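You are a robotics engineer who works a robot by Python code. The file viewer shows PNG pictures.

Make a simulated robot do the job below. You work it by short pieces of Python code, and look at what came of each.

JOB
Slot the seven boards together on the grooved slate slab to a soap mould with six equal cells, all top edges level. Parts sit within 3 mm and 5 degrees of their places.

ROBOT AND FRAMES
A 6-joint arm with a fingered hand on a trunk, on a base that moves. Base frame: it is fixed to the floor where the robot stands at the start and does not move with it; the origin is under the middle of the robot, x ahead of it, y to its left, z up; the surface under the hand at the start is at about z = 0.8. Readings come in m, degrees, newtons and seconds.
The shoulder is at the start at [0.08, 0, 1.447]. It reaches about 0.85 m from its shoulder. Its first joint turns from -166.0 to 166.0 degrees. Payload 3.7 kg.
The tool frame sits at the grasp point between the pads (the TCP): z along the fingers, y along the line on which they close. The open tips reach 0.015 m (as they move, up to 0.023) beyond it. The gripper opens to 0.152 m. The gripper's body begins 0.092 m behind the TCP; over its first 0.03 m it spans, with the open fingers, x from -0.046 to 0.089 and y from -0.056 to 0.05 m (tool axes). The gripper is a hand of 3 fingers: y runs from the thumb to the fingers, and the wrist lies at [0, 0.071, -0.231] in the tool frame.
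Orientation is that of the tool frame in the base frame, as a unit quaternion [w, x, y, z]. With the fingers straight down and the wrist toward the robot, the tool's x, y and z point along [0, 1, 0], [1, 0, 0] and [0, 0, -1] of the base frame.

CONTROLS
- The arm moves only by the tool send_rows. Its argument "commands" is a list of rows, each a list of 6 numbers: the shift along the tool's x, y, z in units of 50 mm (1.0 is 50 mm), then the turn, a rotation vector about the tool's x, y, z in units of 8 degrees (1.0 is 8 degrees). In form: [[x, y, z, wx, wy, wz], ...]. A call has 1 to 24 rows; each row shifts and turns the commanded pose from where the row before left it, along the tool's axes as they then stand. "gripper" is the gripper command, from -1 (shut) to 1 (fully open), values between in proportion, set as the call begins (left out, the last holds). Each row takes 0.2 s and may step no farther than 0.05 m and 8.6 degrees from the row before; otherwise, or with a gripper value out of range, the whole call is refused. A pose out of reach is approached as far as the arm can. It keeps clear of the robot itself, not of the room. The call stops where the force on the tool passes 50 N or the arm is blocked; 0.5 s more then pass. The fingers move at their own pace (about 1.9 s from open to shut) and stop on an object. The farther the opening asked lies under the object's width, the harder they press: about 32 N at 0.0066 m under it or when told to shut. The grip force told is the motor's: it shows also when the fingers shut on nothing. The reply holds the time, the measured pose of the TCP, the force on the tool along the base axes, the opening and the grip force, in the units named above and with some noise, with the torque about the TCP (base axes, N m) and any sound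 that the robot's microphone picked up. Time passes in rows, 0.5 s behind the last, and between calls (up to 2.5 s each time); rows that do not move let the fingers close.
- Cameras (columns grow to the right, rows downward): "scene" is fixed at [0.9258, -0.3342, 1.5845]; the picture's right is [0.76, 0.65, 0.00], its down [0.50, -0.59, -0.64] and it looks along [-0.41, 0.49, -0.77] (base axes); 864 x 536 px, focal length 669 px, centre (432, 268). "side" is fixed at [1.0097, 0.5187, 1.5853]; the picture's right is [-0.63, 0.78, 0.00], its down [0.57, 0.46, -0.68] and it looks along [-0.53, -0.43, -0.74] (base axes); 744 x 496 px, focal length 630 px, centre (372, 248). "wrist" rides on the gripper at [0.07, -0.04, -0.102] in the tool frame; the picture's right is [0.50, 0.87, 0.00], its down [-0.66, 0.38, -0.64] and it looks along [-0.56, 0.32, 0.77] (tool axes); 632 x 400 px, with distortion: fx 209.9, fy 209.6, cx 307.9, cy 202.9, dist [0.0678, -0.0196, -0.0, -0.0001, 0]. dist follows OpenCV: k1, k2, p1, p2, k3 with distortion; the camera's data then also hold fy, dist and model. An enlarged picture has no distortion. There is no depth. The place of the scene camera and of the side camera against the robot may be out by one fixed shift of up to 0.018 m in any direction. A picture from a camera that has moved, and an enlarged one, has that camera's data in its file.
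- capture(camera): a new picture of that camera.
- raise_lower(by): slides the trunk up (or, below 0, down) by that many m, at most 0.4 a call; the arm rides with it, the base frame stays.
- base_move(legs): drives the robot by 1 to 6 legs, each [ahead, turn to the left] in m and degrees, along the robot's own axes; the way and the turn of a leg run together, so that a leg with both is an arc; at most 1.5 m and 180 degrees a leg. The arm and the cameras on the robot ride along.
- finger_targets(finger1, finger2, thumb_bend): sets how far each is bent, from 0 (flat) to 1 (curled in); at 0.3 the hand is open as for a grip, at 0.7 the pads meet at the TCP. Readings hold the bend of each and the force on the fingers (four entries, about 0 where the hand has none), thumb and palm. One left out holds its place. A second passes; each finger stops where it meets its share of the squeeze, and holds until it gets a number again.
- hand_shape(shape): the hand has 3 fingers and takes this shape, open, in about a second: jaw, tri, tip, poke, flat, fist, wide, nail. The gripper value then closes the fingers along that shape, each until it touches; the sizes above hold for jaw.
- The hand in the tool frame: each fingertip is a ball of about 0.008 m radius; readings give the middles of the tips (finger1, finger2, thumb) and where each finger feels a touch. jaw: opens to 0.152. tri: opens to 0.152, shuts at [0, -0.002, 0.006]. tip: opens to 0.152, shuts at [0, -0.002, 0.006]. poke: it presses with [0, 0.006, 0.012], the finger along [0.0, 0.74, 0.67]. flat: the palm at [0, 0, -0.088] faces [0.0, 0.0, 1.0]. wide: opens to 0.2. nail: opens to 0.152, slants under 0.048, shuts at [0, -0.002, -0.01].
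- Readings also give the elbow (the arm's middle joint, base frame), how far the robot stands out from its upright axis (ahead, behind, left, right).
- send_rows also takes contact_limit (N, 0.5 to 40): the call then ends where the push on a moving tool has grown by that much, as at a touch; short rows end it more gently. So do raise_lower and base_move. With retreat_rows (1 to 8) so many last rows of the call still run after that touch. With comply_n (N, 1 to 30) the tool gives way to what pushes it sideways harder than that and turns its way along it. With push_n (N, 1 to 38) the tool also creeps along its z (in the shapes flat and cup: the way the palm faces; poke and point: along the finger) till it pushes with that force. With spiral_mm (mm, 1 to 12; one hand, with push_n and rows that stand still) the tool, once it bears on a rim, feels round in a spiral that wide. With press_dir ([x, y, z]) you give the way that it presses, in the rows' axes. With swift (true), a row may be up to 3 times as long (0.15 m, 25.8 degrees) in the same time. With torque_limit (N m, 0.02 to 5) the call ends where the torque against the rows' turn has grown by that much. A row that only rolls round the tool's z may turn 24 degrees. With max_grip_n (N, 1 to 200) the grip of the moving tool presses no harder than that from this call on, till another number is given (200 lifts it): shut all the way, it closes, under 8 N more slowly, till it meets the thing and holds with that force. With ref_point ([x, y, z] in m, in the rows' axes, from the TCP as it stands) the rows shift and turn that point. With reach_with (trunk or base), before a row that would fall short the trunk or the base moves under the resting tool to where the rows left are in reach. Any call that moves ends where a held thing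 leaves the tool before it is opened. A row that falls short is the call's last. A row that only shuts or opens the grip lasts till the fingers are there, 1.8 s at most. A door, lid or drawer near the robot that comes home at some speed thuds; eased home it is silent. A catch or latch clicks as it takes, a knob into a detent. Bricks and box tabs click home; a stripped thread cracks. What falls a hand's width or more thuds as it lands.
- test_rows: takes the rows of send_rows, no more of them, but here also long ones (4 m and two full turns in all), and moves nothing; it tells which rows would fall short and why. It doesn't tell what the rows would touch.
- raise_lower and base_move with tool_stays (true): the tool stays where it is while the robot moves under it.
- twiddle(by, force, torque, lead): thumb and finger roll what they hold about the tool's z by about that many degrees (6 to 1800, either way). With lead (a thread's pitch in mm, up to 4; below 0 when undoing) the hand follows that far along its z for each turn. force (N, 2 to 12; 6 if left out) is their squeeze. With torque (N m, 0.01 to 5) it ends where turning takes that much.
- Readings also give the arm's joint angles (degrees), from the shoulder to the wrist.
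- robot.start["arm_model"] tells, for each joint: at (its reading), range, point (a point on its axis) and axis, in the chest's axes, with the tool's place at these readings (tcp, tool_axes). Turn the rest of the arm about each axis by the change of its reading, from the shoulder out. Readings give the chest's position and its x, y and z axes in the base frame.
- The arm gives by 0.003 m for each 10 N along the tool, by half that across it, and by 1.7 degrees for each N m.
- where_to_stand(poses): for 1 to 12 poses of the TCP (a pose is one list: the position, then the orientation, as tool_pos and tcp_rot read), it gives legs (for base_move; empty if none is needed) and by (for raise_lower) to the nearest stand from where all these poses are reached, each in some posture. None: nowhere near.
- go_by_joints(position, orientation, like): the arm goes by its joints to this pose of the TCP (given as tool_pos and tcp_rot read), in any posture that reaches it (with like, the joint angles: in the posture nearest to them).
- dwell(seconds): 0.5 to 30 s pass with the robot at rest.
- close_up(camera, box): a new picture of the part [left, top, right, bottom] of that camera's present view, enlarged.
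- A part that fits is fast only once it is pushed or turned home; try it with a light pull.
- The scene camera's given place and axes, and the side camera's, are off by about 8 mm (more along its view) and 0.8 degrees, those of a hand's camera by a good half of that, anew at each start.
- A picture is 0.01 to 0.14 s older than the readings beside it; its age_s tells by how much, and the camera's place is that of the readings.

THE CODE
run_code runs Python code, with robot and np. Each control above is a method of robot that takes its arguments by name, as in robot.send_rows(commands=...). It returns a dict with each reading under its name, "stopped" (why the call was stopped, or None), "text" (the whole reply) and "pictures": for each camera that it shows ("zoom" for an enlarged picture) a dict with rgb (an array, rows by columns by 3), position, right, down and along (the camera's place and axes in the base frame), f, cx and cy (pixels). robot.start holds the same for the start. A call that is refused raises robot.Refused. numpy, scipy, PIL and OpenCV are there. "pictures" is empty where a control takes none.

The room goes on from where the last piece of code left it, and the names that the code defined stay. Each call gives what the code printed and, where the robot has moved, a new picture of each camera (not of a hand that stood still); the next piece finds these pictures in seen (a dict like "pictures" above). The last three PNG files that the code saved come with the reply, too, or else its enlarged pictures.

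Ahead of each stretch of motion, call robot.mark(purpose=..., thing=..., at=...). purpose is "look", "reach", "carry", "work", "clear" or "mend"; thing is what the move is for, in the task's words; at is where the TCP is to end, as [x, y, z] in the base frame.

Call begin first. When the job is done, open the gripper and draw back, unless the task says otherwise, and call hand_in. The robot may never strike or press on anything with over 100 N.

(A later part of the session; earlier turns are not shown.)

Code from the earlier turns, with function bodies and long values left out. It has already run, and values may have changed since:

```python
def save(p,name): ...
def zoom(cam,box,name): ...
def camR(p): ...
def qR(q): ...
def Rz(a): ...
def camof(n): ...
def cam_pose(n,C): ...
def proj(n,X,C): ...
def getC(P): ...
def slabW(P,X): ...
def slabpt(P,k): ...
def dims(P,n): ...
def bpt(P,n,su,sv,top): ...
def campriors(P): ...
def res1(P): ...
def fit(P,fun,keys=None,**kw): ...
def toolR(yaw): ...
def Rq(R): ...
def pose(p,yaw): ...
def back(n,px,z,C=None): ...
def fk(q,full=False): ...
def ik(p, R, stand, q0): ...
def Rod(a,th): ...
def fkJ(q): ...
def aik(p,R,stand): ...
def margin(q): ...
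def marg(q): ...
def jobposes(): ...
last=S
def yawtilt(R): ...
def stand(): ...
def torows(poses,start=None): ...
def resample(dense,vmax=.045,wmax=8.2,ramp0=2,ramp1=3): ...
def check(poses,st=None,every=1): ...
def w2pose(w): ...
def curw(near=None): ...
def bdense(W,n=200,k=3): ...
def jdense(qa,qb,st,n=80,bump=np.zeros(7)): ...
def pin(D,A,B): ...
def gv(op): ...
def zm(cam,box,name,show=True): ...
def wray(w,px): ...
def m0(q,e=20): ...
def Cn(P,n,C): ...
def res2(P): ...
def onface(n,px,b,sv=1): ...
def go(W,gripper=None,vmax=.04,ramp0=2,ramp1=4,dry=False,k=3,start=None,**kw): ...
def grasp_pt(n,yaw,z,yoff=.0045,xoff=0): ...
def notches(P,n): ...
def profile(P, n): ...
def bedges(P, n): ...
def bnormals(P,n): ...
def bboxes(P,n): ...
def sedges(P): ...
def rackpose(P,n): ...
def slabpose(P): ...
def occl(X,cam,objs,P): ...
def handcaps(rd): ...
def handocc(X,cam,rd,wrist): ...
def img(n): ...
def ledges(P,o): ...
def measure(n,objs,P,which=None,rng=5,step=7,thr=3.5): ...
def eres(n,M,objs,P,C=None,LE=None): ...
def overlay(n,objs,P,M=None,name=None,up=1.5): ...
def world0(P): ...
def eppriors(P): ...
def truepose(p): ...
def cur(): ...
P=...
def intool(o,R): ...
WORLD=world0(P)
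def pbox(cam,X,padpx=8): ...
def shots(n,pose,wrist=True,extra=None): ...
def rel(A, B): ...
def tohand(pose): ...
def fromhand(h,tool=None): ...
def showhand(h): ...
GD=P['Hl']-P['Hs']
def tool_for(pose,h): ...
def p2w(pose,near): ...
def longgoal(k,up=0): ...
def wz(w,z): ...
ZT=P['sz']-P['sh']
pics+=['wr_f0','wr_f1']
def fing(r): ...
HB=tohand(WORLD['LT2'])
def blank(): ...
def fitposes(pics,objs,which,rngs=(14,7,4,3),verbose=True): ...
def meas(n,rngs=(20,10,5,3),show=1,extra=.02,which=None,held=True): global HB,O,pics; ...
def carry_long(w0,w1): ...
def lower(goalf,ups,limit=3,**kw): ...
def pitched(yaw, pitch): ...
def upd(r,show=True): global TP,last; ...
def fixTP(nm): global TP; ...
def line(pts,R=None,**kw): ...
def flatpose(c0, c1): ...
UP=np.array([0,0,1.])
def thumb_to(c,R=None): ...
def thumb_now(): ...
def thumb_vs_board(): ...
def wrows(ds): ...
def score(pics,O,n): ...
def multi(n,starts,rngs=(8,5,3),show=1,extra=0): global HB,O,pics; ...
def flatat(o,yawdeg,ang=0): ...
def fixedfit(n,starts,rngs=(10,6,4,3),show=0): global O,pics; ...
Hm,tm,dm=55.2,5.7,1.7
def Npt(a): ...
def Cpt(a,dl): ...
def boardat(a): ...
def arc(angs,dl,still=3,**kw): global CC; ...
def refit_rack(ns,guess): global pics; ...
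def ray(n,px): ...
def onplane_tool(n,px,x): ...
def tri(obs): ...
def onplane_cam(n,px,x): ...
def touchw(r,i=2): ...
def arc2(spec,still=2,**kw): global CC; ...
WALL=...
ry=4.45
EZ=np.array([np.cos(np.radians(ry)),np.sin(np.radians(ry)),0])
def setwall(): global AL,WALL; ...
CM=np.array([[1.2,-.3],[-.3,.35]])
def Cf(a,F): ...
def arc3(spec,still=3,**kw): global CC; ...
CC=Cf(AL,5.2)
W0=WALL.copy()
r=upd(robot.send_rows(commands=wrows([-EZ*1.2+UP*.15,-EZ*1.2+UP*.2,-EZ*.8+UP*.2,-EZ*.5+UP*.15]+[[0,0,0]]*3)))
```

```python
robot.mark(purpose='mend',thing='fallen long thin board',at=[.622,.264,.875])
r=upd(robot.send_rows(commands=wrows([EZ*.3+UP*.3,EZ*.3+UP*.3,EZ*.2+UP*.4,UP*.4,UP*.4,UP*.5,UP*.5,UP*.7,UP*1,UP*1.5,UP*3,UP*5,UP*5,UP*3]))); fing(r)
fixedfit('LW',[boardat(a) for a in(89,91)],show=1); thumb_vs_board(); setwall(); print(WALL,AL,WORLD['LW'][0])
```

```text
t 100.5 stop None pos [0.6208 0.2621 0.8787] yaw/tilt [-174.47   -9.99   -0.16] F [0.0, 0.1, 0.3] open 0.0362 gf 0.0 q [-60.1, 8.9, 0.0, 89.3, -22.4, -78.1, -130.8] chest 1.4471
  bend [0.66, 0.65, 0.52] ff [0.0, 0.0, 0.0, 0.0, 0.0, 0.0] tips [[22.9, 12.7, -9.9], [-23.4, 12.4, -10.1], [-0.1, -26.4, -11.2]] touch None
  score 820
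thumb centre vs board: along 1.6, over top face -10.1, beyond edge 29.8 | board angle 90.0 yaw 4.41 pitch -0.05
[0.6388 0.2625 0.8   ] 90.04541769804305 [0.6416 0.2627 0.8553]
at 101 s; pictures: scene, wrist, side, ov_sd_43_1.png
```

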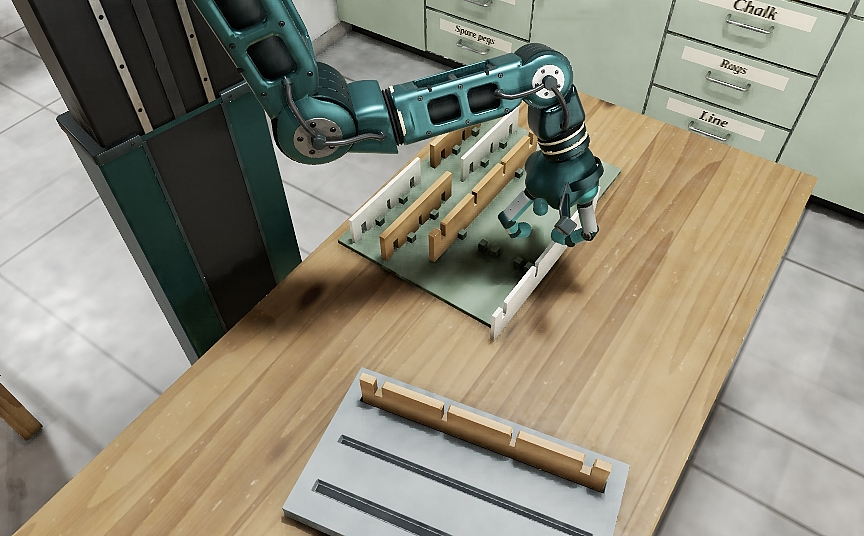

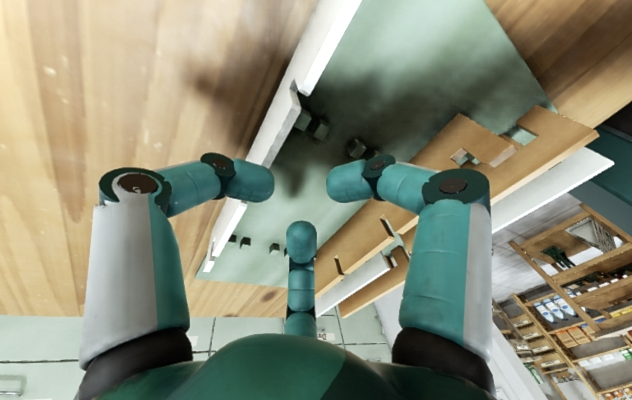

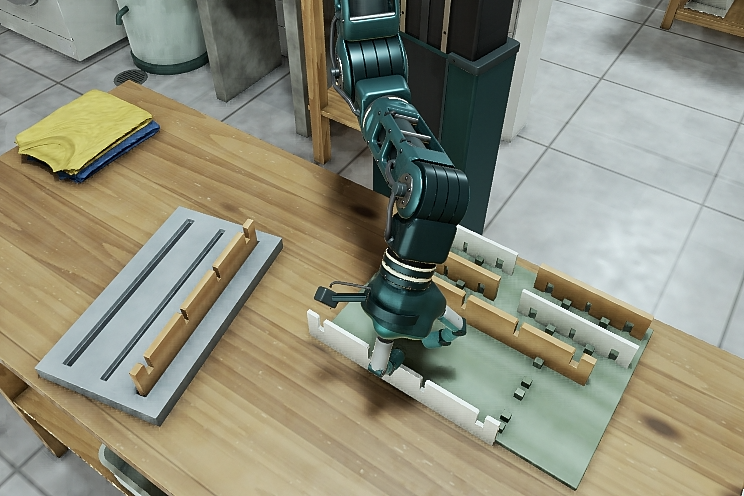

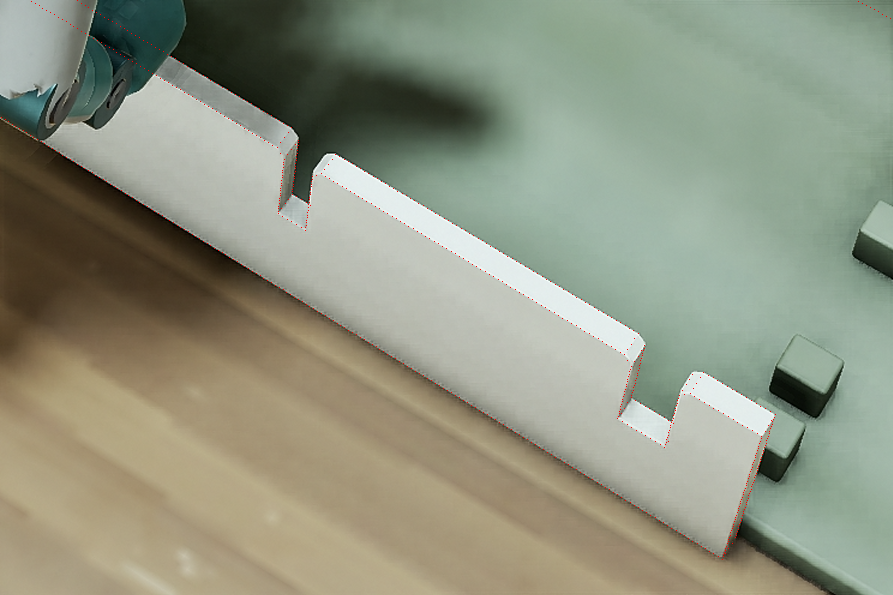

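```python
o,Rb=WORLD['LW']; yaw=180+4.41; R=toolR(np.radians(yaw)); g=o+.0012*R[:,1]; g[2]=.843
robot.mark(purpose='mend',thing='fallen long thin board',at=list(map(float,g)))
w0=curw(185)
r=go([w0+[0,0,.012,0,0,0],[g[0],g[1],.897,yaw]],vmax=.015,ramp0=1,ramp1=1)
r=upd(robot.hand_shape(shape='jaw')); fing(r)
r=upd(robot.send_rows(commands=[[0]*6]*4+[[0,0,.002/.05,0,0,0]]*3,gripper=gv(.046))); fing(r)
meas('LW',show=1,held=False,extra=0,rngs=(12,7,4,3)); print(cur()[0])
```

```text
t 101.5 stop None pos [0.6396 0.2602 0.8977] yaw/tilt [-175.64    0.1     0.34] F [0.6, 0.1, 0.5] open 0.0362 gf 0.1 q [-63.1, 6.5, 0.0, 94.6, -31.9, -76.4, -126.9] chest 1.4471
t 102.4 stop None pos [0.6395 0.2603 0.8974] yaw/tilt [-175.64   -0.      0.35] F [0.3, 0.0, 0.2] open 0.1465 gf 0.1 q [-63.0, 6.5, 0.0, 94.6, -31.9, -76.4, -126.9] chest 1.4471
  bend [0.31, 0.31, 0.32] ff [0.0, 0.0, 0.0, 0.0, 0.0, 0.0] tips [[72.2, 40.9, 7.3], [-71.8, 41.8, 7.3], [0.4, -83.2, 6.9]] touch None
t 106.1 stop None pos [0.6394 0.2609 0.8909] yaw/tilt [-175.63    0.1     0.36] F [0.1, 0.1, 0.5] open 0.045 gf 0.1 q [-63.1, 6.4, 0.0, 93.3, -32.1, -75.3, -126.2] chest 1.4471
  bend [0.58, 0.58, 0.58] ff [0.0, 0.0, 0.0, 0.1, 0.1, 0.1] tips [[26.5, 14.9, 6.5], [-27.2, 15.5, 6.0], [-0.1, -30.5, 5.2]] touch None
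  fit rms 0.34 sd [0.06 0.03 0.12 0.05 0.04 0.03] wrist off [-0.96  2.8  -0.86  0.36  0.36  0.12] [('sc', 373, 0.25), ('sc', 145, 0.25), ('sd', 249, 0.24), ('sd', 389, 0.25), ('wr', 172, 0.25), ('wr', 171, 0.27)]
in hand mm [-1.07 -2.52 36.62] deg [-0.04 -0.3  -0.05]
[0.6391 0.2617 0.892 ]
at 106 s; pictures: scene, wrist, side, ov_sd_44_0.png
```

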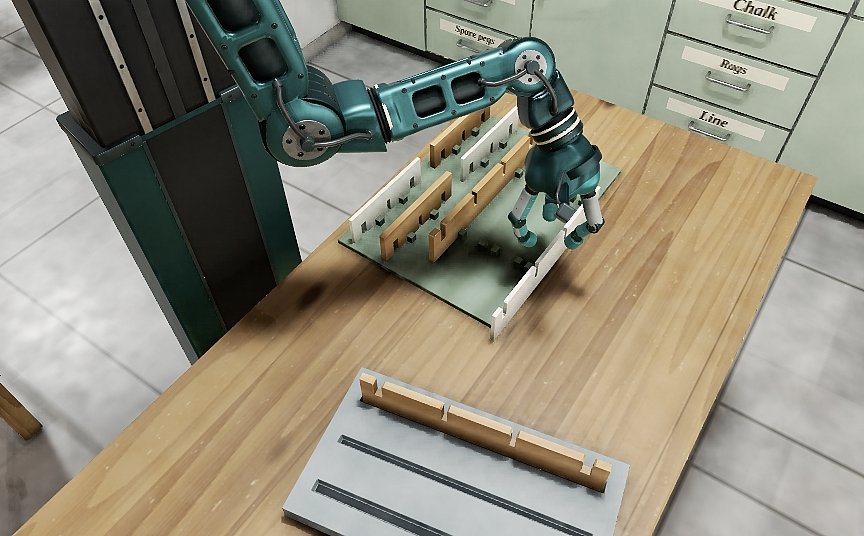

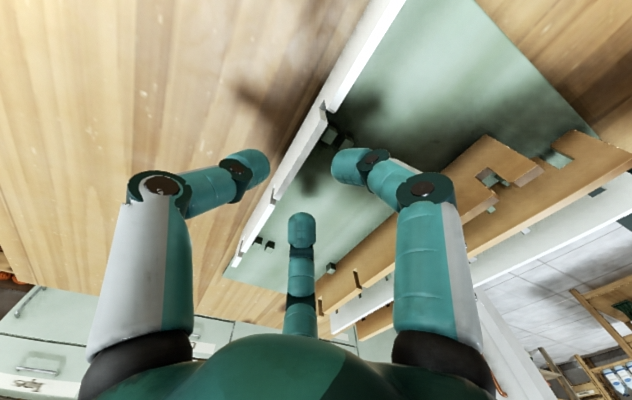

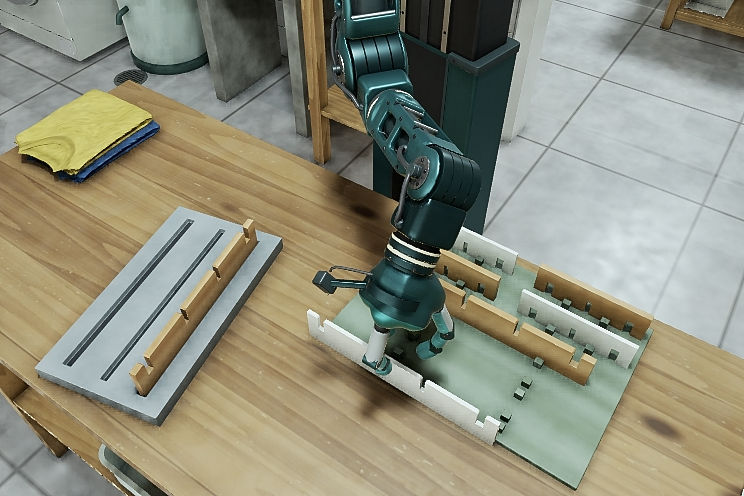

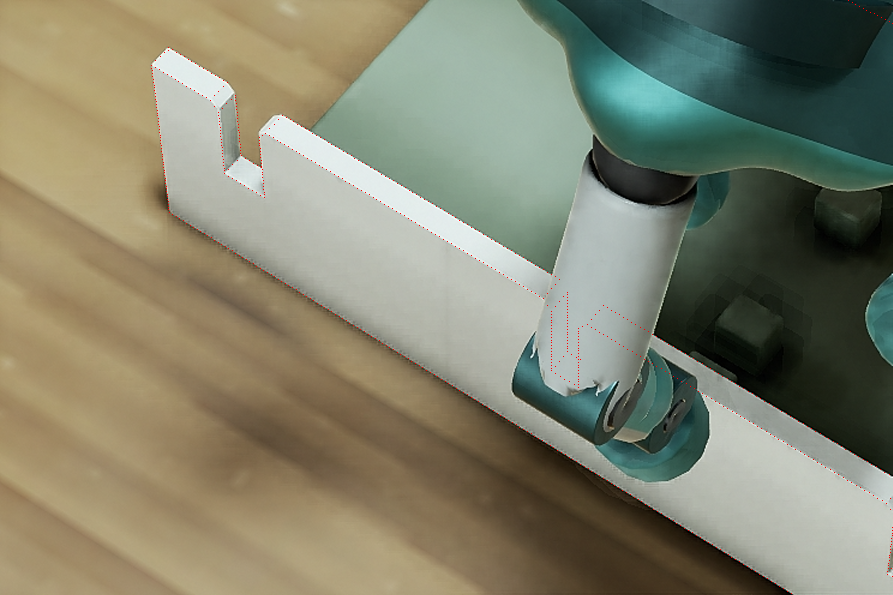

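```python
# rack moved: rigid guess from the wall line
def rackguess(dx,dyaw):
    c=np.array([.6535,.265,0]); Rr=Rz(np.radians(dyaw))
    for n in['LT1','ST1','ST2','SW1','SW2']:
        o,R=rackpose(P,n); WORLD[n]=(c+Rr@(o-c)+np.array(dx),Rr@R)
best=None
for dy in(-.003,-.0015,0):
    rackguess([-.015,dy,0],-1.13); print('dy',dy); refit_rack(['LT1','ST1','ST2','SW1','SW2'],[0,0,0]); sc=sum(score(pics,WORLD,n) for n in['LT1','ST1','ST2','SW1','SW2']); print(sc)
    if best is None or sc>best[0]: best=(sc,dict(WORLD))
WORLD=best[1]
meas('LW',show=0,held=False,extra=0,rngs=(12,7,4,3))
robot.mark(purpose='mend',thing='fallen long thin board',at=list(map(float,g)))
r=go([[g[0],g[1],.875,yaw],[*g,yaw]],vmax=.012,ramp0=1,ramp1=2,max_grip_n=5)
meas('LW',show=0,held=False,extra=0,rngs=(12,7,4,3))
```

```text
dy -0.003
  fit rms 0.28 sd [0.08 0.05 0.12 0.08 0.06 0.04] wrist off [0. 0. 0. 0. 0. 0.] [('sc', 1176, 0.23), ('sc', 582, 0.19), ('sd', 498, 0.24), ('sd', 799, 0.24)]
LT1 [0.4904 0.3146 0.8644] (array([ 0.56, 12.72,  0.01]), array([-0.02, -0.01, -1.1 ]))
ST1 [0.4389 0.2057 0.8585] (array([ 1.91, 14.81, -0.06]), array([ 0.04, -0.06, -1.13]))
ST2 [0.363  0.4096 0.8585] (array([ 2.88, 10.8 ,  0.02]), array([-0.07, -0.  , -1.6 ]))
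SW1 [0.3792 0.201  0.8584] (array([ 3.02, 14.89, -0.14]), array([-0.11, -0.03, -1.12]))
SW2 [0.4227 0.4139 0.8585] (array([ 1.39, 10.76, -0.02]), array([-0.03, -0.02, -1.54]))
2256.5220183267684
dy -0.0015
  fit rms 0.28 sd [0.08 0.05 0.12 0.08 0.06 0.04] wrist off [0. 0. 0. 0. 0. 0.] [('sc', 1176, 0.24), ('sc', 581, 0.23), ('sd', 499, 0.24), ('sd', 799, 0.24)]
LT1 [0.4904 0.3146 0.8644] (array([ 0.57, 12.72,  0.01]), array([-0.02,  0.  , -1.09]))
ST1 [0.4389 0.2057 0.8585] (array([ 1.91, 14.82, -0.06]), array([ 0.03, -0.06, -1.13]))
ST2 [0.363  0.4096 0.8585] (array([ 2.88, 10.8 ,  0.02]), array([-0.08, -0.  , -1.6 ]))
SW1 [0.3792 0.201  0.8584] (array([ 3.02, 14.89, -0.14]), array([-0.12, -0.02, -1.12]))
SW2 [0.4227 0.4139 0.8585] (array([ 1.39, 10.76, -0.02]), array([-0.03, -0.02, -1.54]))
2252.196183430213
dy 0
  fit rms 0.32 sd [0.1  0.1  0.15 0.08 0.06 0.04] wrist off [0. 0. 0. 0. 0. 0.] [('sc', 1169, 0.24), ('sc', 576, 0.2), ('sd', 444, 0.27), ('sd', 747, 0.22)]
LT1 [0.49   0.3152 0.8638] (array([ 1.21, 13.07, -0.58]), array([-0.05, -0.16, -1.17]))
ST1 [0.4368 0.2078 0.8555] (array([ 4.22, 16.71, -3.07]), array([-0.02, -0.43, -1.31]))
ST2 [0.363  0.4096 0.8585] (array([ 2.88, 10.81,  0.01]), array([-0.08,  0.  , -1.6 ]))
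SW1 [0.3792 0.201  0.8584] (array([ 3.02, 14.88, -0.13]), array([-0.11, -0.02, -1.12]))
SW2 [0.4227 0.4139 0.8585] (array([ 1.39, 10.77, -0.02]), array([-0.03, -0.01, -1.53]))
2077.1200470104286
  fit rms 0.29 sd [0.05 0.03 0.11 0.05 0.04 0.02] wrist off [ 0.28  1.21  0.65  0.02 -0.02 -0.  ] [('sc', 373, 0.25), ('sc', 146, 0.25), ('sd', 249, 0.25), ('sd', 389, 0.25), ('wr', 174, 0.25), ('wr', 175, 0.25)]
in hand mm [-1.   -2.88 35.47] deg [-0.05 -0.31 -0.03]
t 107.7 stop None pos [0.6414 0.2639 0.8427] yaw/tilt [-175.6    -0.06   -0.15] F [0.4, 0.7, 0.0] open 0.0449 gf 0.1 q [-62.7, 7.4, 0.0, 81.5, -33.8, -65.8, -119.9] chest 1.4471
  fit rms 0.33 sd [0.06 0.04 0.12 0.06 0.04 0.03] wrist off [0.36 0.54 0.21 0.11 0.   0.09] [('sc', 325, 0.25), ('sc', 87, 0.25), ('sd', 129, 0.24), ('sd', 387, 0.25), ('wr', 181, 0.47), ('wr', 301, 0.25)]
in hand mm [  1.78  -0.31 -12.83] deg [ 0.1   0.2  -0.01]
at 108 s; pictures: scene, wrist, side, none.png
```

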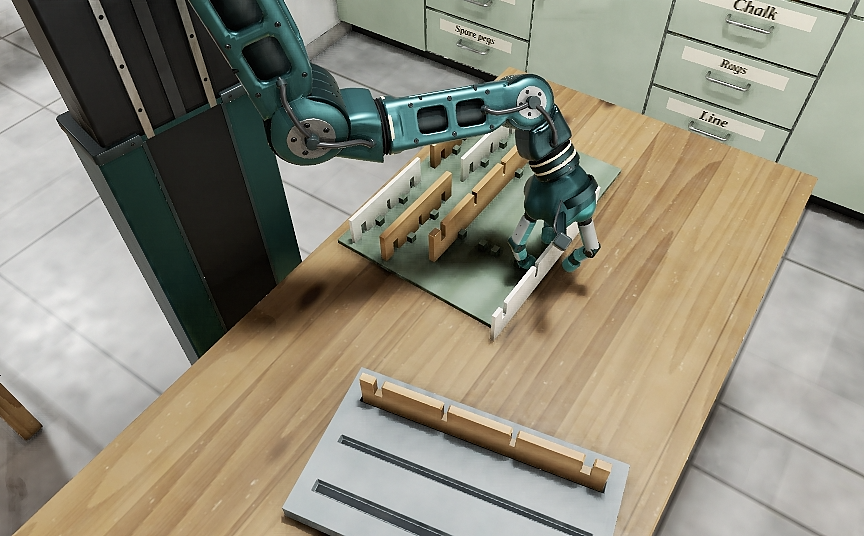

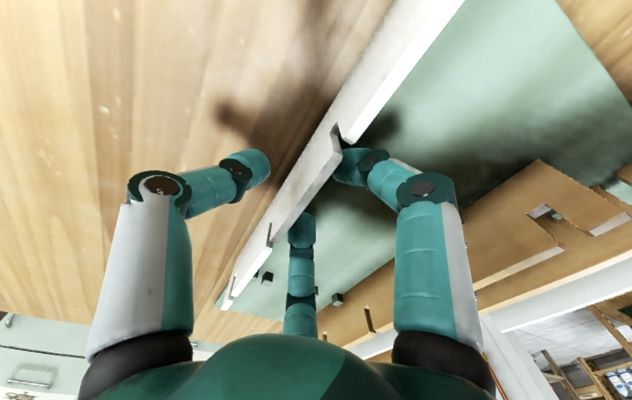

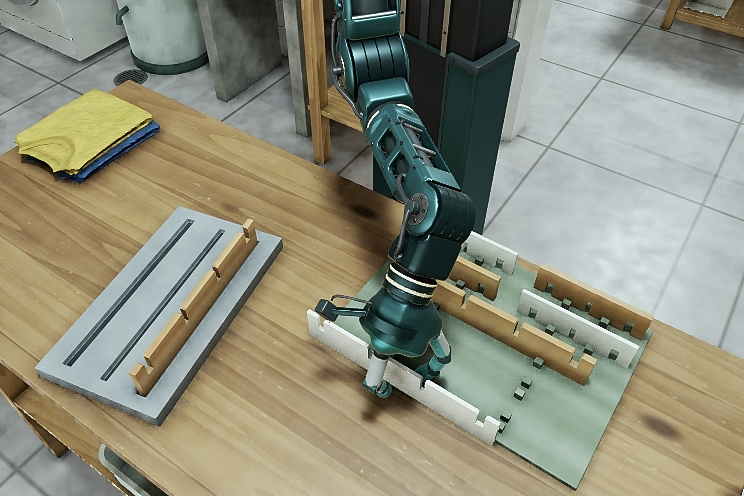

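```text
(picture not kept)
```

```python
r=upd(robot.finger_targets(finger1=.652,finger2=.652,thumb_bend=.708)); fing(r)
r=upd(robot.dwell(seconds=1.9)); fing(r)
meas('LW',show=0,held=False,extra=0,rngs=(14,7,4,3))
```

```text
t 109.0 stop None pos [0.6412 0.2638 0.8427] yaw/tilt [-175.6    -0.05   -0.15] F [-0.06, 0.18, -0.04] open 0.0262 gf 0.0 q [-62.8, 7.3, 0.0, 81.6, -33.8, -65.8, -119.9] chest 1.4471
  bend [0.62, 0.62, 0.64] ff [0.0, 0.0, 0.0, 0.1, 0.0, 0.0] tips [[20.2, 11.2, 7.4], [-19.4, 12.1, 7.4], [-0.2, -25.5, 9.1]] touch None
t 110.9 stop None pos [0.6413 0.2637 0.8424] yaw/tilt [-175.6    -0.06   -0.14] F [-0.25, -0.14, -0.11] open 0.0096 gf 4.7 q [-62.8, 7.3, 0.0, 81.5, -33.8, -65.7, -119.9] chest 1.4471
  bend [0.65, 0.65, 0.7] ff [2.6, 2.2, 0.0, 0.0, 5.0, 0.1] tips [[16.0, 8.7, 5.6], [-15.4, 9.6, 6.3], [-0.3, -9.6, 7.4]] touch [[0.0154, 0.0021, 0.006], [-0.0158, 0.0021, 0.0062], [0.0, -0.0035, 0.0071]]
  fit rms 0.35 sd [0.06 0.04 0.13 0.06 0.04 0.03] wrist off [0.27 0.57 0.22 0.12 0.02 0.1 ] [('sc', 317, 0.25), ('sc', 80, 0.26), ('sd', 119, 0.24), ('sd', 378, 0.25), ('wr', 172, 0.46), ('wr', 277, 0.27)]
in hand mm [  1.71   0.64 -13.09] deg [ 1.15  0.17 -0.01]
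at 111 s; pictures: scene, wrist, side, none.png
```

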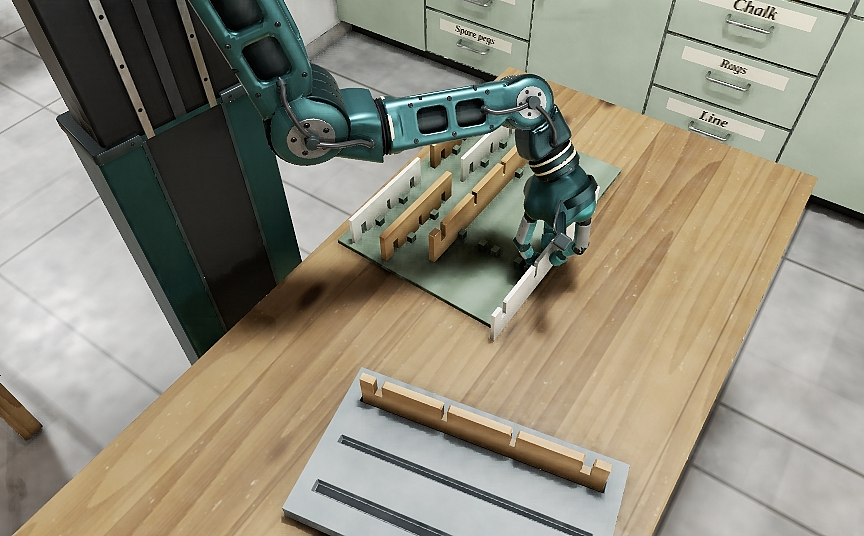

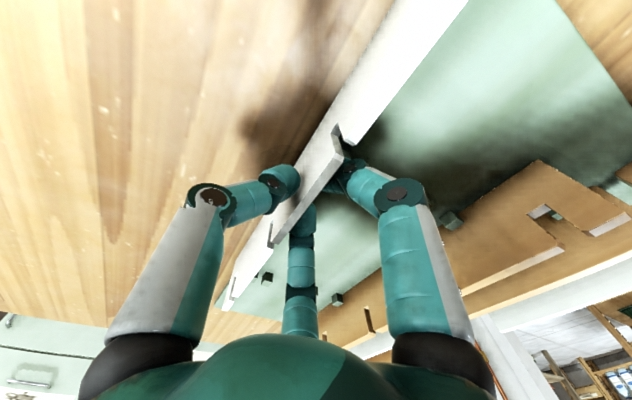

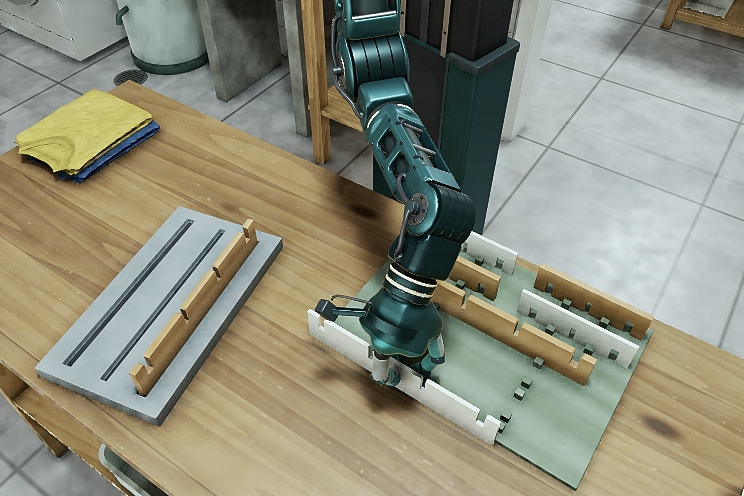

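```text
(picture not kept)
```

```python
robot.mark(purpose='carry',thing='long thin board',at=[.643,.264,.85])
r=upd(robot.send_rows(commands=wrows([UP*1.5+EZ*.5,UP*2.5+EZ*1,UP*2.5+EZ*.8]))); fing(r); meas('LW',show=0,extra=0,rngs=(14,7,4,3))
r=upd(robot.dwell(seconds=.8)); meas('LW',show=0,extra=0,rngs=(14,7,4,3))
```

```text
t 111.9 stop None pos [0.644  0.2634 0.8477] yaw/tilt [-175.6    -0.1    -0.12] F [0.3, 0.3, -1.0] open 0.0096 gf 4.9 q [-62.4, 7.3, 0.0, 82.7, -33.3, -66.6, -121.0] chest 1.4471
  bend [0.65, 0.65, 0.7] ff [2.5, 2.5, 0.0, 0.0, 4.9, 0.0] tips [[16.0, 8.7, 5.6], [-15.4, 9.6, 6.3], [-0.3, -9.6, 7.4]] touch [[0.0156, 0.0016, 0.0063], [-0.0158, 0.0022, 0.0056], [-0.0004, -0.0039, 0.0071]]
  fit rms 0.32 sd [0.06 0.04 0.13 0.06 0.04 0.03] wrist off [ 0.38  1.34  1.04  0.09 -0.03  0.09] [('sc', 314, 0.24), ('sc', 80, 0.24), ('sd', 121, 0.22), ('sd', 379, 0.24), ('wr', 168, 0.28), ('wr', 268, 0.27)]
in hand mm [  2.1    0.5  -13.18] deg [ 0.27 -0.76 -0.04]
t 112.7 stop None pos [0.644  0.2633 0.8486] yaw/tilt [-175.62   -0.1    -0.18] F [-0.02, 0.28, -0.59] open 0.0096 gf 4.9 q [-62.4, 7.3, 0.0, 82.8, -33.3, -66.7, -121.1] chest 1.4471
  fit rms 0.33 sd [0.06 0.03 0.12 0.06 0.04 0.03] wrist off [ 0.06  1.32  1.74  0.16 -0.01  0.05] [('sc', 315, 0.25), ('sc', 77, 0.25), ('sd', 122, 0.01), ('sd', 389, 0.24), ('wr', 170, 0.28), ('wr', 268, 0.27)]
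in hand mm [  2.02   0.48 -13.11] deg [ 0.3  -0.7  -0.07]
at 113 s; pictures: scene, wrist, side, none.png
```

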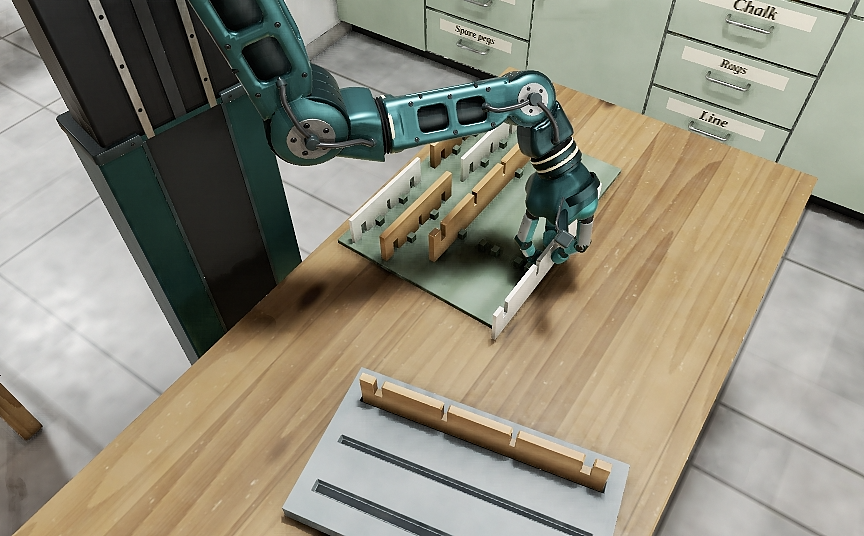

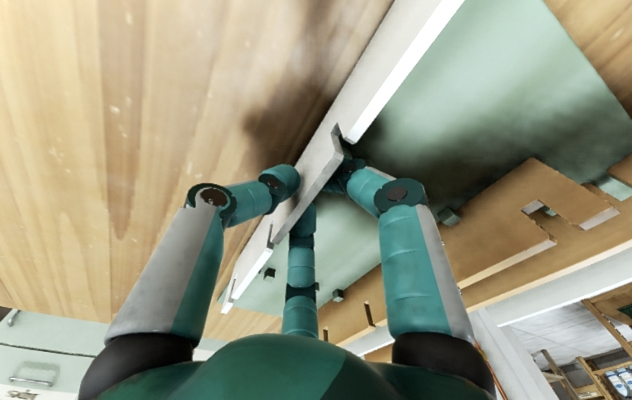

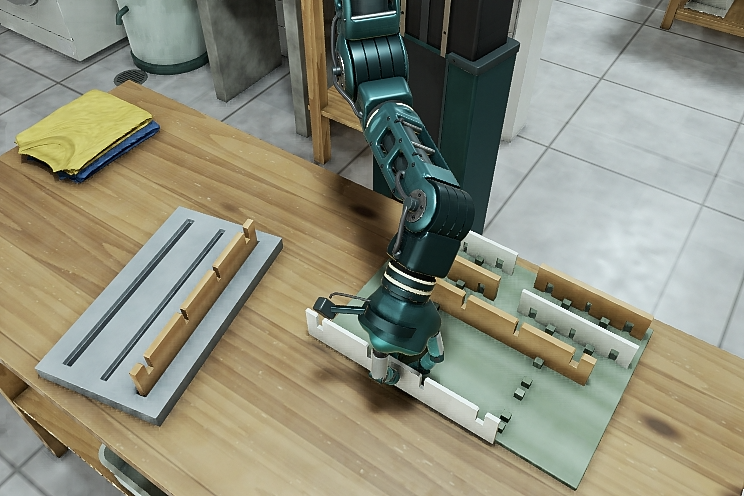

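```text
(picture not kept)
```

```python
def boxdist(X,n):
    o,R=WORLD[n]; Y=(X-o)@R
    if n=='slab': Bs=[(np.array([-P['a'],-P['b'],-P['sh']]),np.array([P['a'],P['b'],0]))]
    else: Bs=bboxes(P,n)
    return np.min([np.linalg.norm(np.maximum(np.maximum(lo-Y,Y-hi),0),axis=1) for lo,hi in Bs],0)
def handpts(tips=None):
    pts=[];rad=[]
    for tp in np.array(last['fingertips'] if tips is None else tips):
        e=np.array([tp[0],tp[1],0]); rr=np.linalg.norm(e); e/=rr
        j1=tp+e*.0175+[0,0,-.015]; j2=e*max(.05,rr+.022)+[0,0,-.045]
        for a,b,r0,r1 in((tp,j1,.0095,.0115),(j1,j2,.0115,.013)):
            for s in np.linspace(0,1,5): pts.append(a+(b-a)*s); rad.append(r0+(r1-r0)*s)
    return np.array(pts),np.array(rad)
def clearance(D,held=None,skip=(),tips=None):
    hp,hr=handpts(tips); out={}
    if held:
        L,t,H=dims(P,held); bp=np.array([[x,y,z] for x in np.linspace(-L/2,L/2,41) for y in(-t/2,t/2) for z in(-H,-H/2)])@HB[1].T+HB[0]
    for i,(T,R) in enumerate(D):
        for n in WORLD:
            if n==held or n in skip: continue
            d=(boxdist(hp@R.T+T,n)-hr).min(); k='hand-'+n
            if k not in out or d<out[k][0]: out[k]=(d,i)
            if held:
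                d=boxdist(bp@R.T+T,n).min(); k='board-'+n
                if k not in out or d<out[k][0]: out[k]=(d,i)
    print('  clearance mm:',{k:(round(v[0]*1e3,1),v[1]) for k,v in out.items() if v[0]<.03},'of',len(D))
def plan(W,start=None):
    w0=curw(W[0][3]) if start is None else start
    return bdense([w0]+list(W),n=100)
w0=curw(185); w1=p2w(tool_for(longgoal(0,GD+.012),HB),107); print(w1)
def carry_long(w0,w1,zt=.936):
    a=wz(w0,w0[2]+.035); a2=wz(w0*.95+w1*.05,zt); a2[3]=w0[3]
    b=wz(w0*.72+w1*.28,zt); b[3]=w0[3]*.75+w1[3]*.25
    c=wz(w0*.28+w1*.72,zt); c[3]=w0[3]*.18+w1[3]*.82
    return [a,a2,b,c,wz(w1,zt),wz(w1,w1[2]+.025),w1]
W=carry_long(w0,w1); clearance(plan(W),'LW'); print(len(go(W,vmax=.027,ramp0=3,ramp1=3,dry=True)))
```

```text
[  0.7544  -0.085    0.8777 107.175   -0.301    0.699 ]
  clearance mm: {'hand-LT2': (np.float64(29.4), 99), 'board-LT2': (np.float64(18.0), 73), 'board-slab': (np.float64(12.0), 99)} of 100
0 [0.643 0.264 0.855] [-176.   -0.   -0.] [ -63.    7.    0.   85.  -33.  -68. -122.] 47
1 [0.644 0.263 0.868] [-176.   -0.   -0.] [ -62.    7.    0.   88.  -32.  -70. -124.] 45
2 [0.645 0.26  0.887] [-176.   -0.   -0.] [ -62.    6.    0.   92.  -31.  -74. -126.] 41
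3 [0.648 0.25  0.91 ] [-177.   -0.   -0.] [ -61.    6.    0.   98.  -31.  -78. -129.] 37
4 [0.654 0.231 0.927] [180.  -0.  -0.] [ -58.    5.    0.  103.  -31.  -82. -131.] 33
5 [0.661 0.208 0.934] [175.  -0.  -0.] [ -55.    4.    0.  106.  -32.  -85. -130.] 30
6 [0.669 0.183 0.936] [169.  -0.   0.] [ -52.    3.    0.  108.  -33.  -87. -128.] 28
7 [0.677 0.159 0.936] [162.  -0.   0.] [ -49.    2.    0.  109.  -34.  -88. -126.] 27
8 [0.685 0.134 0.936] [156.  -0.   0.] [ -45.    2.    0.  109.  -35.  -90. -124.] 25
9 [0.692 0.11  0.936] [149.  -0.   0.] [ -41.    2.    0.  109.  -36.  -92. -122.] 23
10 [0.7   0.085 0.936] [142.  -0.   0.] [ -37.    2.    0.  109.  -37.  -93. -120.] 22
11 [0.708 0.061 0.936] [136.  -0.   0.] [ -32.    2.    0.  108.  -37.  -94. -118.] 21
12 [0.716 0.036 0.936] [129.  -0.   0.] [ -28.    3.    0.  107.  -38.  -95. -117.] 20
13 [0.724 0.012 0.936] [124.  -0.   0.] [ -24.    4.    0.  106.  -38.  -96. -115.] 19
14 [ 0.731 -0.013  0.936] [119.  -0.   1.] [ -19.    5.    0.  105.  -38.  -96. -115.] 19
15 [ 0.739 -0.037  0.935] [114.  -0.   1.] [ -15.    7.    0.  103.  -38.  -96. -114.] 19
16 [ 0.747 -0.061  0.931] [111.  -0.   1.] [ -11.    8.    0.  100.  -38.  -95. -114.] 20
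17 [ 0.753 -0.081  0.916] [108.  -0.   1.] [  -8.    9.    0.   95.  -38.  -92. -112.] 23
18 [ 0.754 -0.085  0.897] [107.  -0.   1.] [  -7.    9.    0.   91.  -38.  -88. -109.] 27
19 [ 0.754 -0.085  0.884] [107.  -0.   1.] [  -7.    9.    0.   89.  -38.  -86. -108.] 29
20 [ 0.754 -0.085  0.878] [107.  -0.   1.] [  -7.    9.    0.   87.  -38.  -85. -107.] 30
every row is in reach
fingertips at the last pose, as now bent (base frame): [[0.736, -0.082, 0.873], [0.766, -0.073, 0.873], [0.756, -0.096, 0.872]]
21
at 113 s; pictures: scene, wrist, side
```

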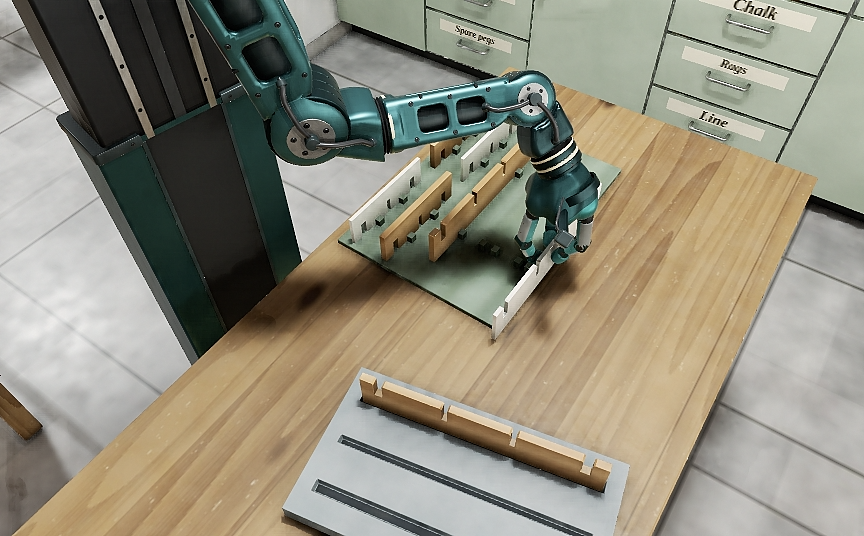

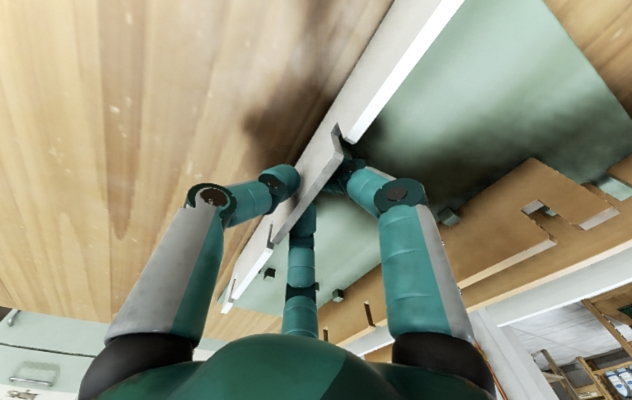

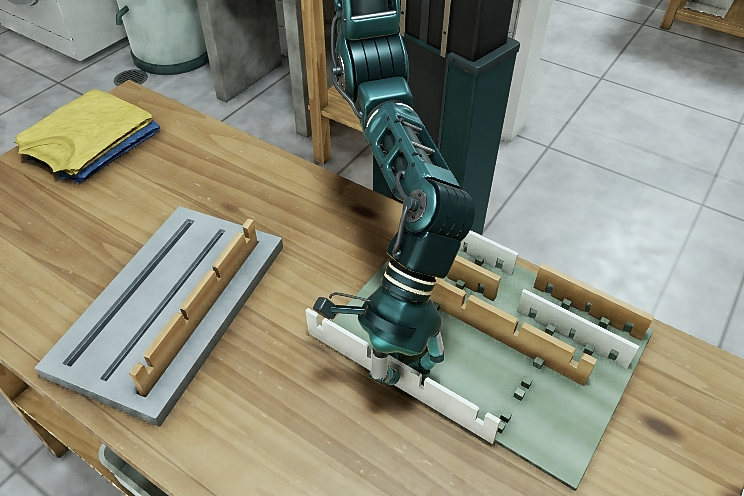

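```python
robot.mark(purpose='carry',thing='long thin board',at=list(map(float,w1[:3])))
r=go(W,vmax=.025,ramp0=3,ramp1=3); fing(r)
if not r['stopped']:
    meas('LW',show=3); print('vs goal',rel(WORLD['LW'],longgoal(0)))
```

```text
t 117.4 stop None pos [ 0.7537 -0.0875  0.8778] yaw/tilt [107.18  -0.22   0.56] F [0.1, 0.1, -1.0] open 0.0097 gf 5.1 q [-7.1, 8.8, 0.0, 87.3, -38.3, -84.9, -106.9] chest 1.4471
  bend [0.65, 0.65, 0.7] ff [2.4, 2.4, 0.0, 0.1, 4.9, 0.1] tips [[16.0, 8.7, 5.6], [-15.4, 9.6, 6.3], [-0.3, -9.6, 7.4]] touch [[0.0161, 0.0029, 0.0055], [-0.016, 0.0035, 0.0062], [-0.0003, -0.0028, 0.0071]]
  fit rms 0.48 sd [0.03 0.03 0.04 0.04 0.03 0.01] wrist off [1.15 0.4  0.23 0.02 0.02 0.05] [('sc', 117, 0.12), ('sc', 404, 0.36), ('sd', 166, 0.18), ('sd', 201, 0.2), ('wr', 175, 0.22), ('wr', 274, 0.23)]
in hand mm [  2.48   0.46 -13.51] deg [ 0.09 -1.02 -0.06]
vs goal (array([-1.96, -1.45, 18.51]), array([ 0.13, -0.46, -0.01]))
at 117 s; pictures: scene, wrist, side, ov_sd_53_0.png, ov_wr_53_0.png, ov_sc_53_0.png
```

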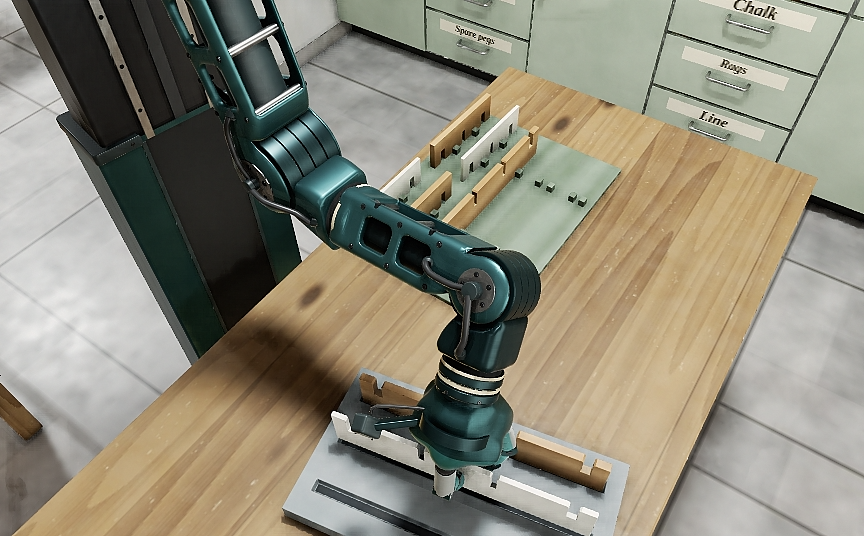

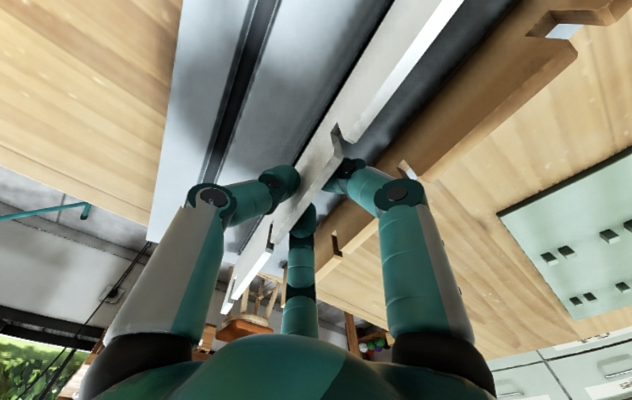

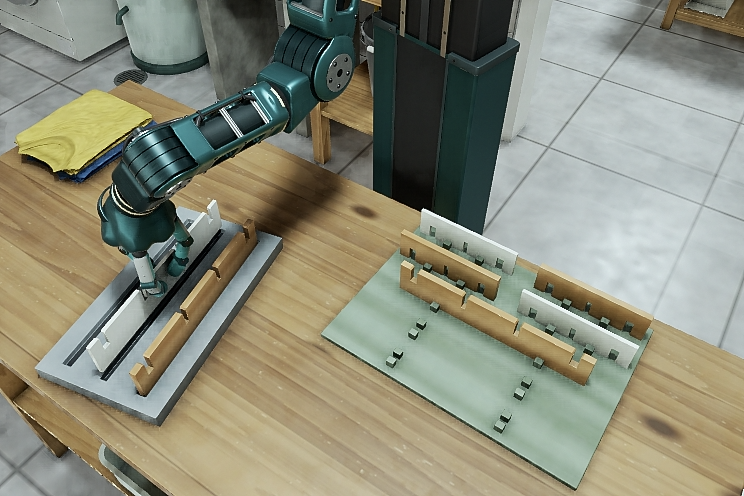

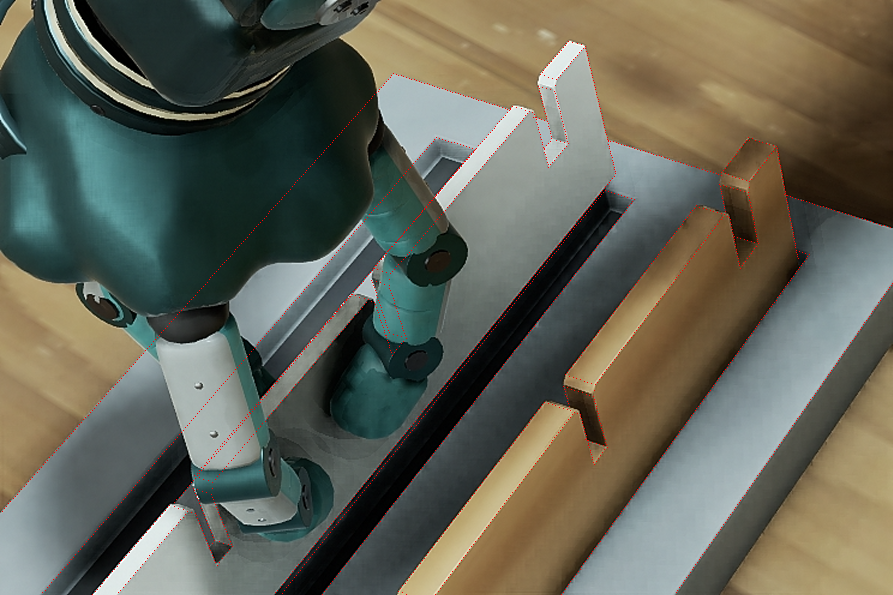

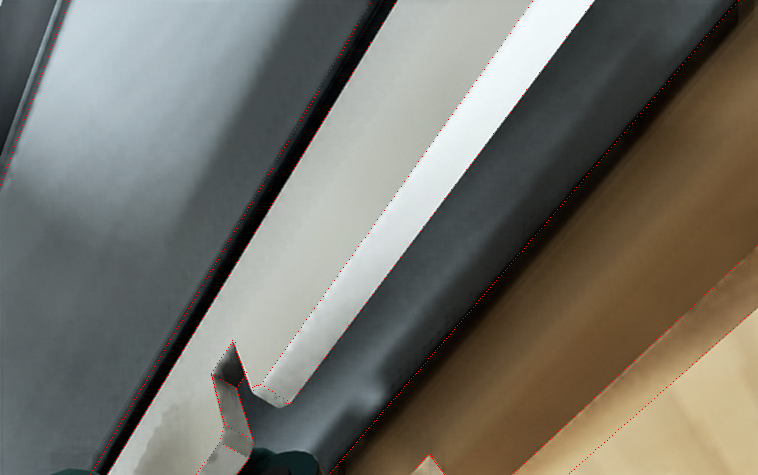

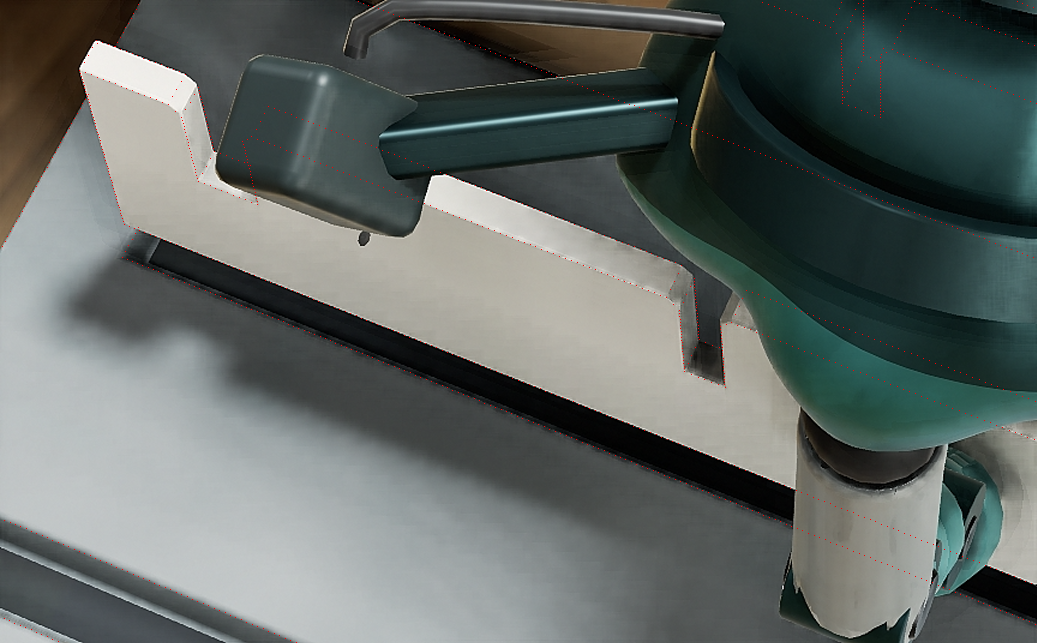

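```python
def longgoal(k,up=0): return slabW(P,[0.0002,k*P['p']+.0002,P['Hs']+up+.0008])[0],Rz(P['syaw'])
robot.mark(purpose='carry',thing='long thin board',at=list(map(float,tool_for(longgoal(0),HB)[0])))
r=lower(lambda u:longgoal(0,u),[.014,.010,.007,.0045,.0025,.001,0,-.0008],limit=2.5); fing(r)
meas('LW',show=1); print('vs goal',rel(WORLD['LW'],longgoal(0)))
```

```text
t 119.2 stop None pos [ 0.7546 -0.0846  0.8615] yaw/tilt [107.24   0.09   0.97] F [-0.3, -0.6, 1.5] open 0.0094 gf 4.5 q [-7.9, 9.5, 0.0, 82.8, -39.0, -82.6, -104.1] chest 1.4471
  bend [0.64, 0.65, 0.7] ff [2.3, 2.6, 0.0, 0.0, 5.3, 0.0] tips [[16.2, 9.2, 7.0], [-15.4, 9.6, 6.3], [-0.9, -8.9, 6.6]] touch [[0.0163, 0.004, 0.0054], [-0.0155, 0.003, 0.0056], [0.0, -0.003, 0.0068]]
  fit rms 0.45 sd [0.03 0.03 0.06 0.1  0.05 0.01] wrist off [ 1.2   1.36  0.15  0.13 -0.04 -0.01] [('sc', 76, 0.28), ('sc', 289, 0.2), ('sd', 115, 0.24), ('sd', 146, 0.24), ('wr', 128, 0.22), ('wr', 233, 0.28)]
in hand mm [  2.59   1.38 -13.79] deg [ 1.96 -1.68 -0.03]
vs goal (array([-0.16,  2.14,  1.91]), array([-2.05, -0.71,  0.04]))
at 119 s; pictures: scene, wrist, side, ov_sd_54_0.png
```

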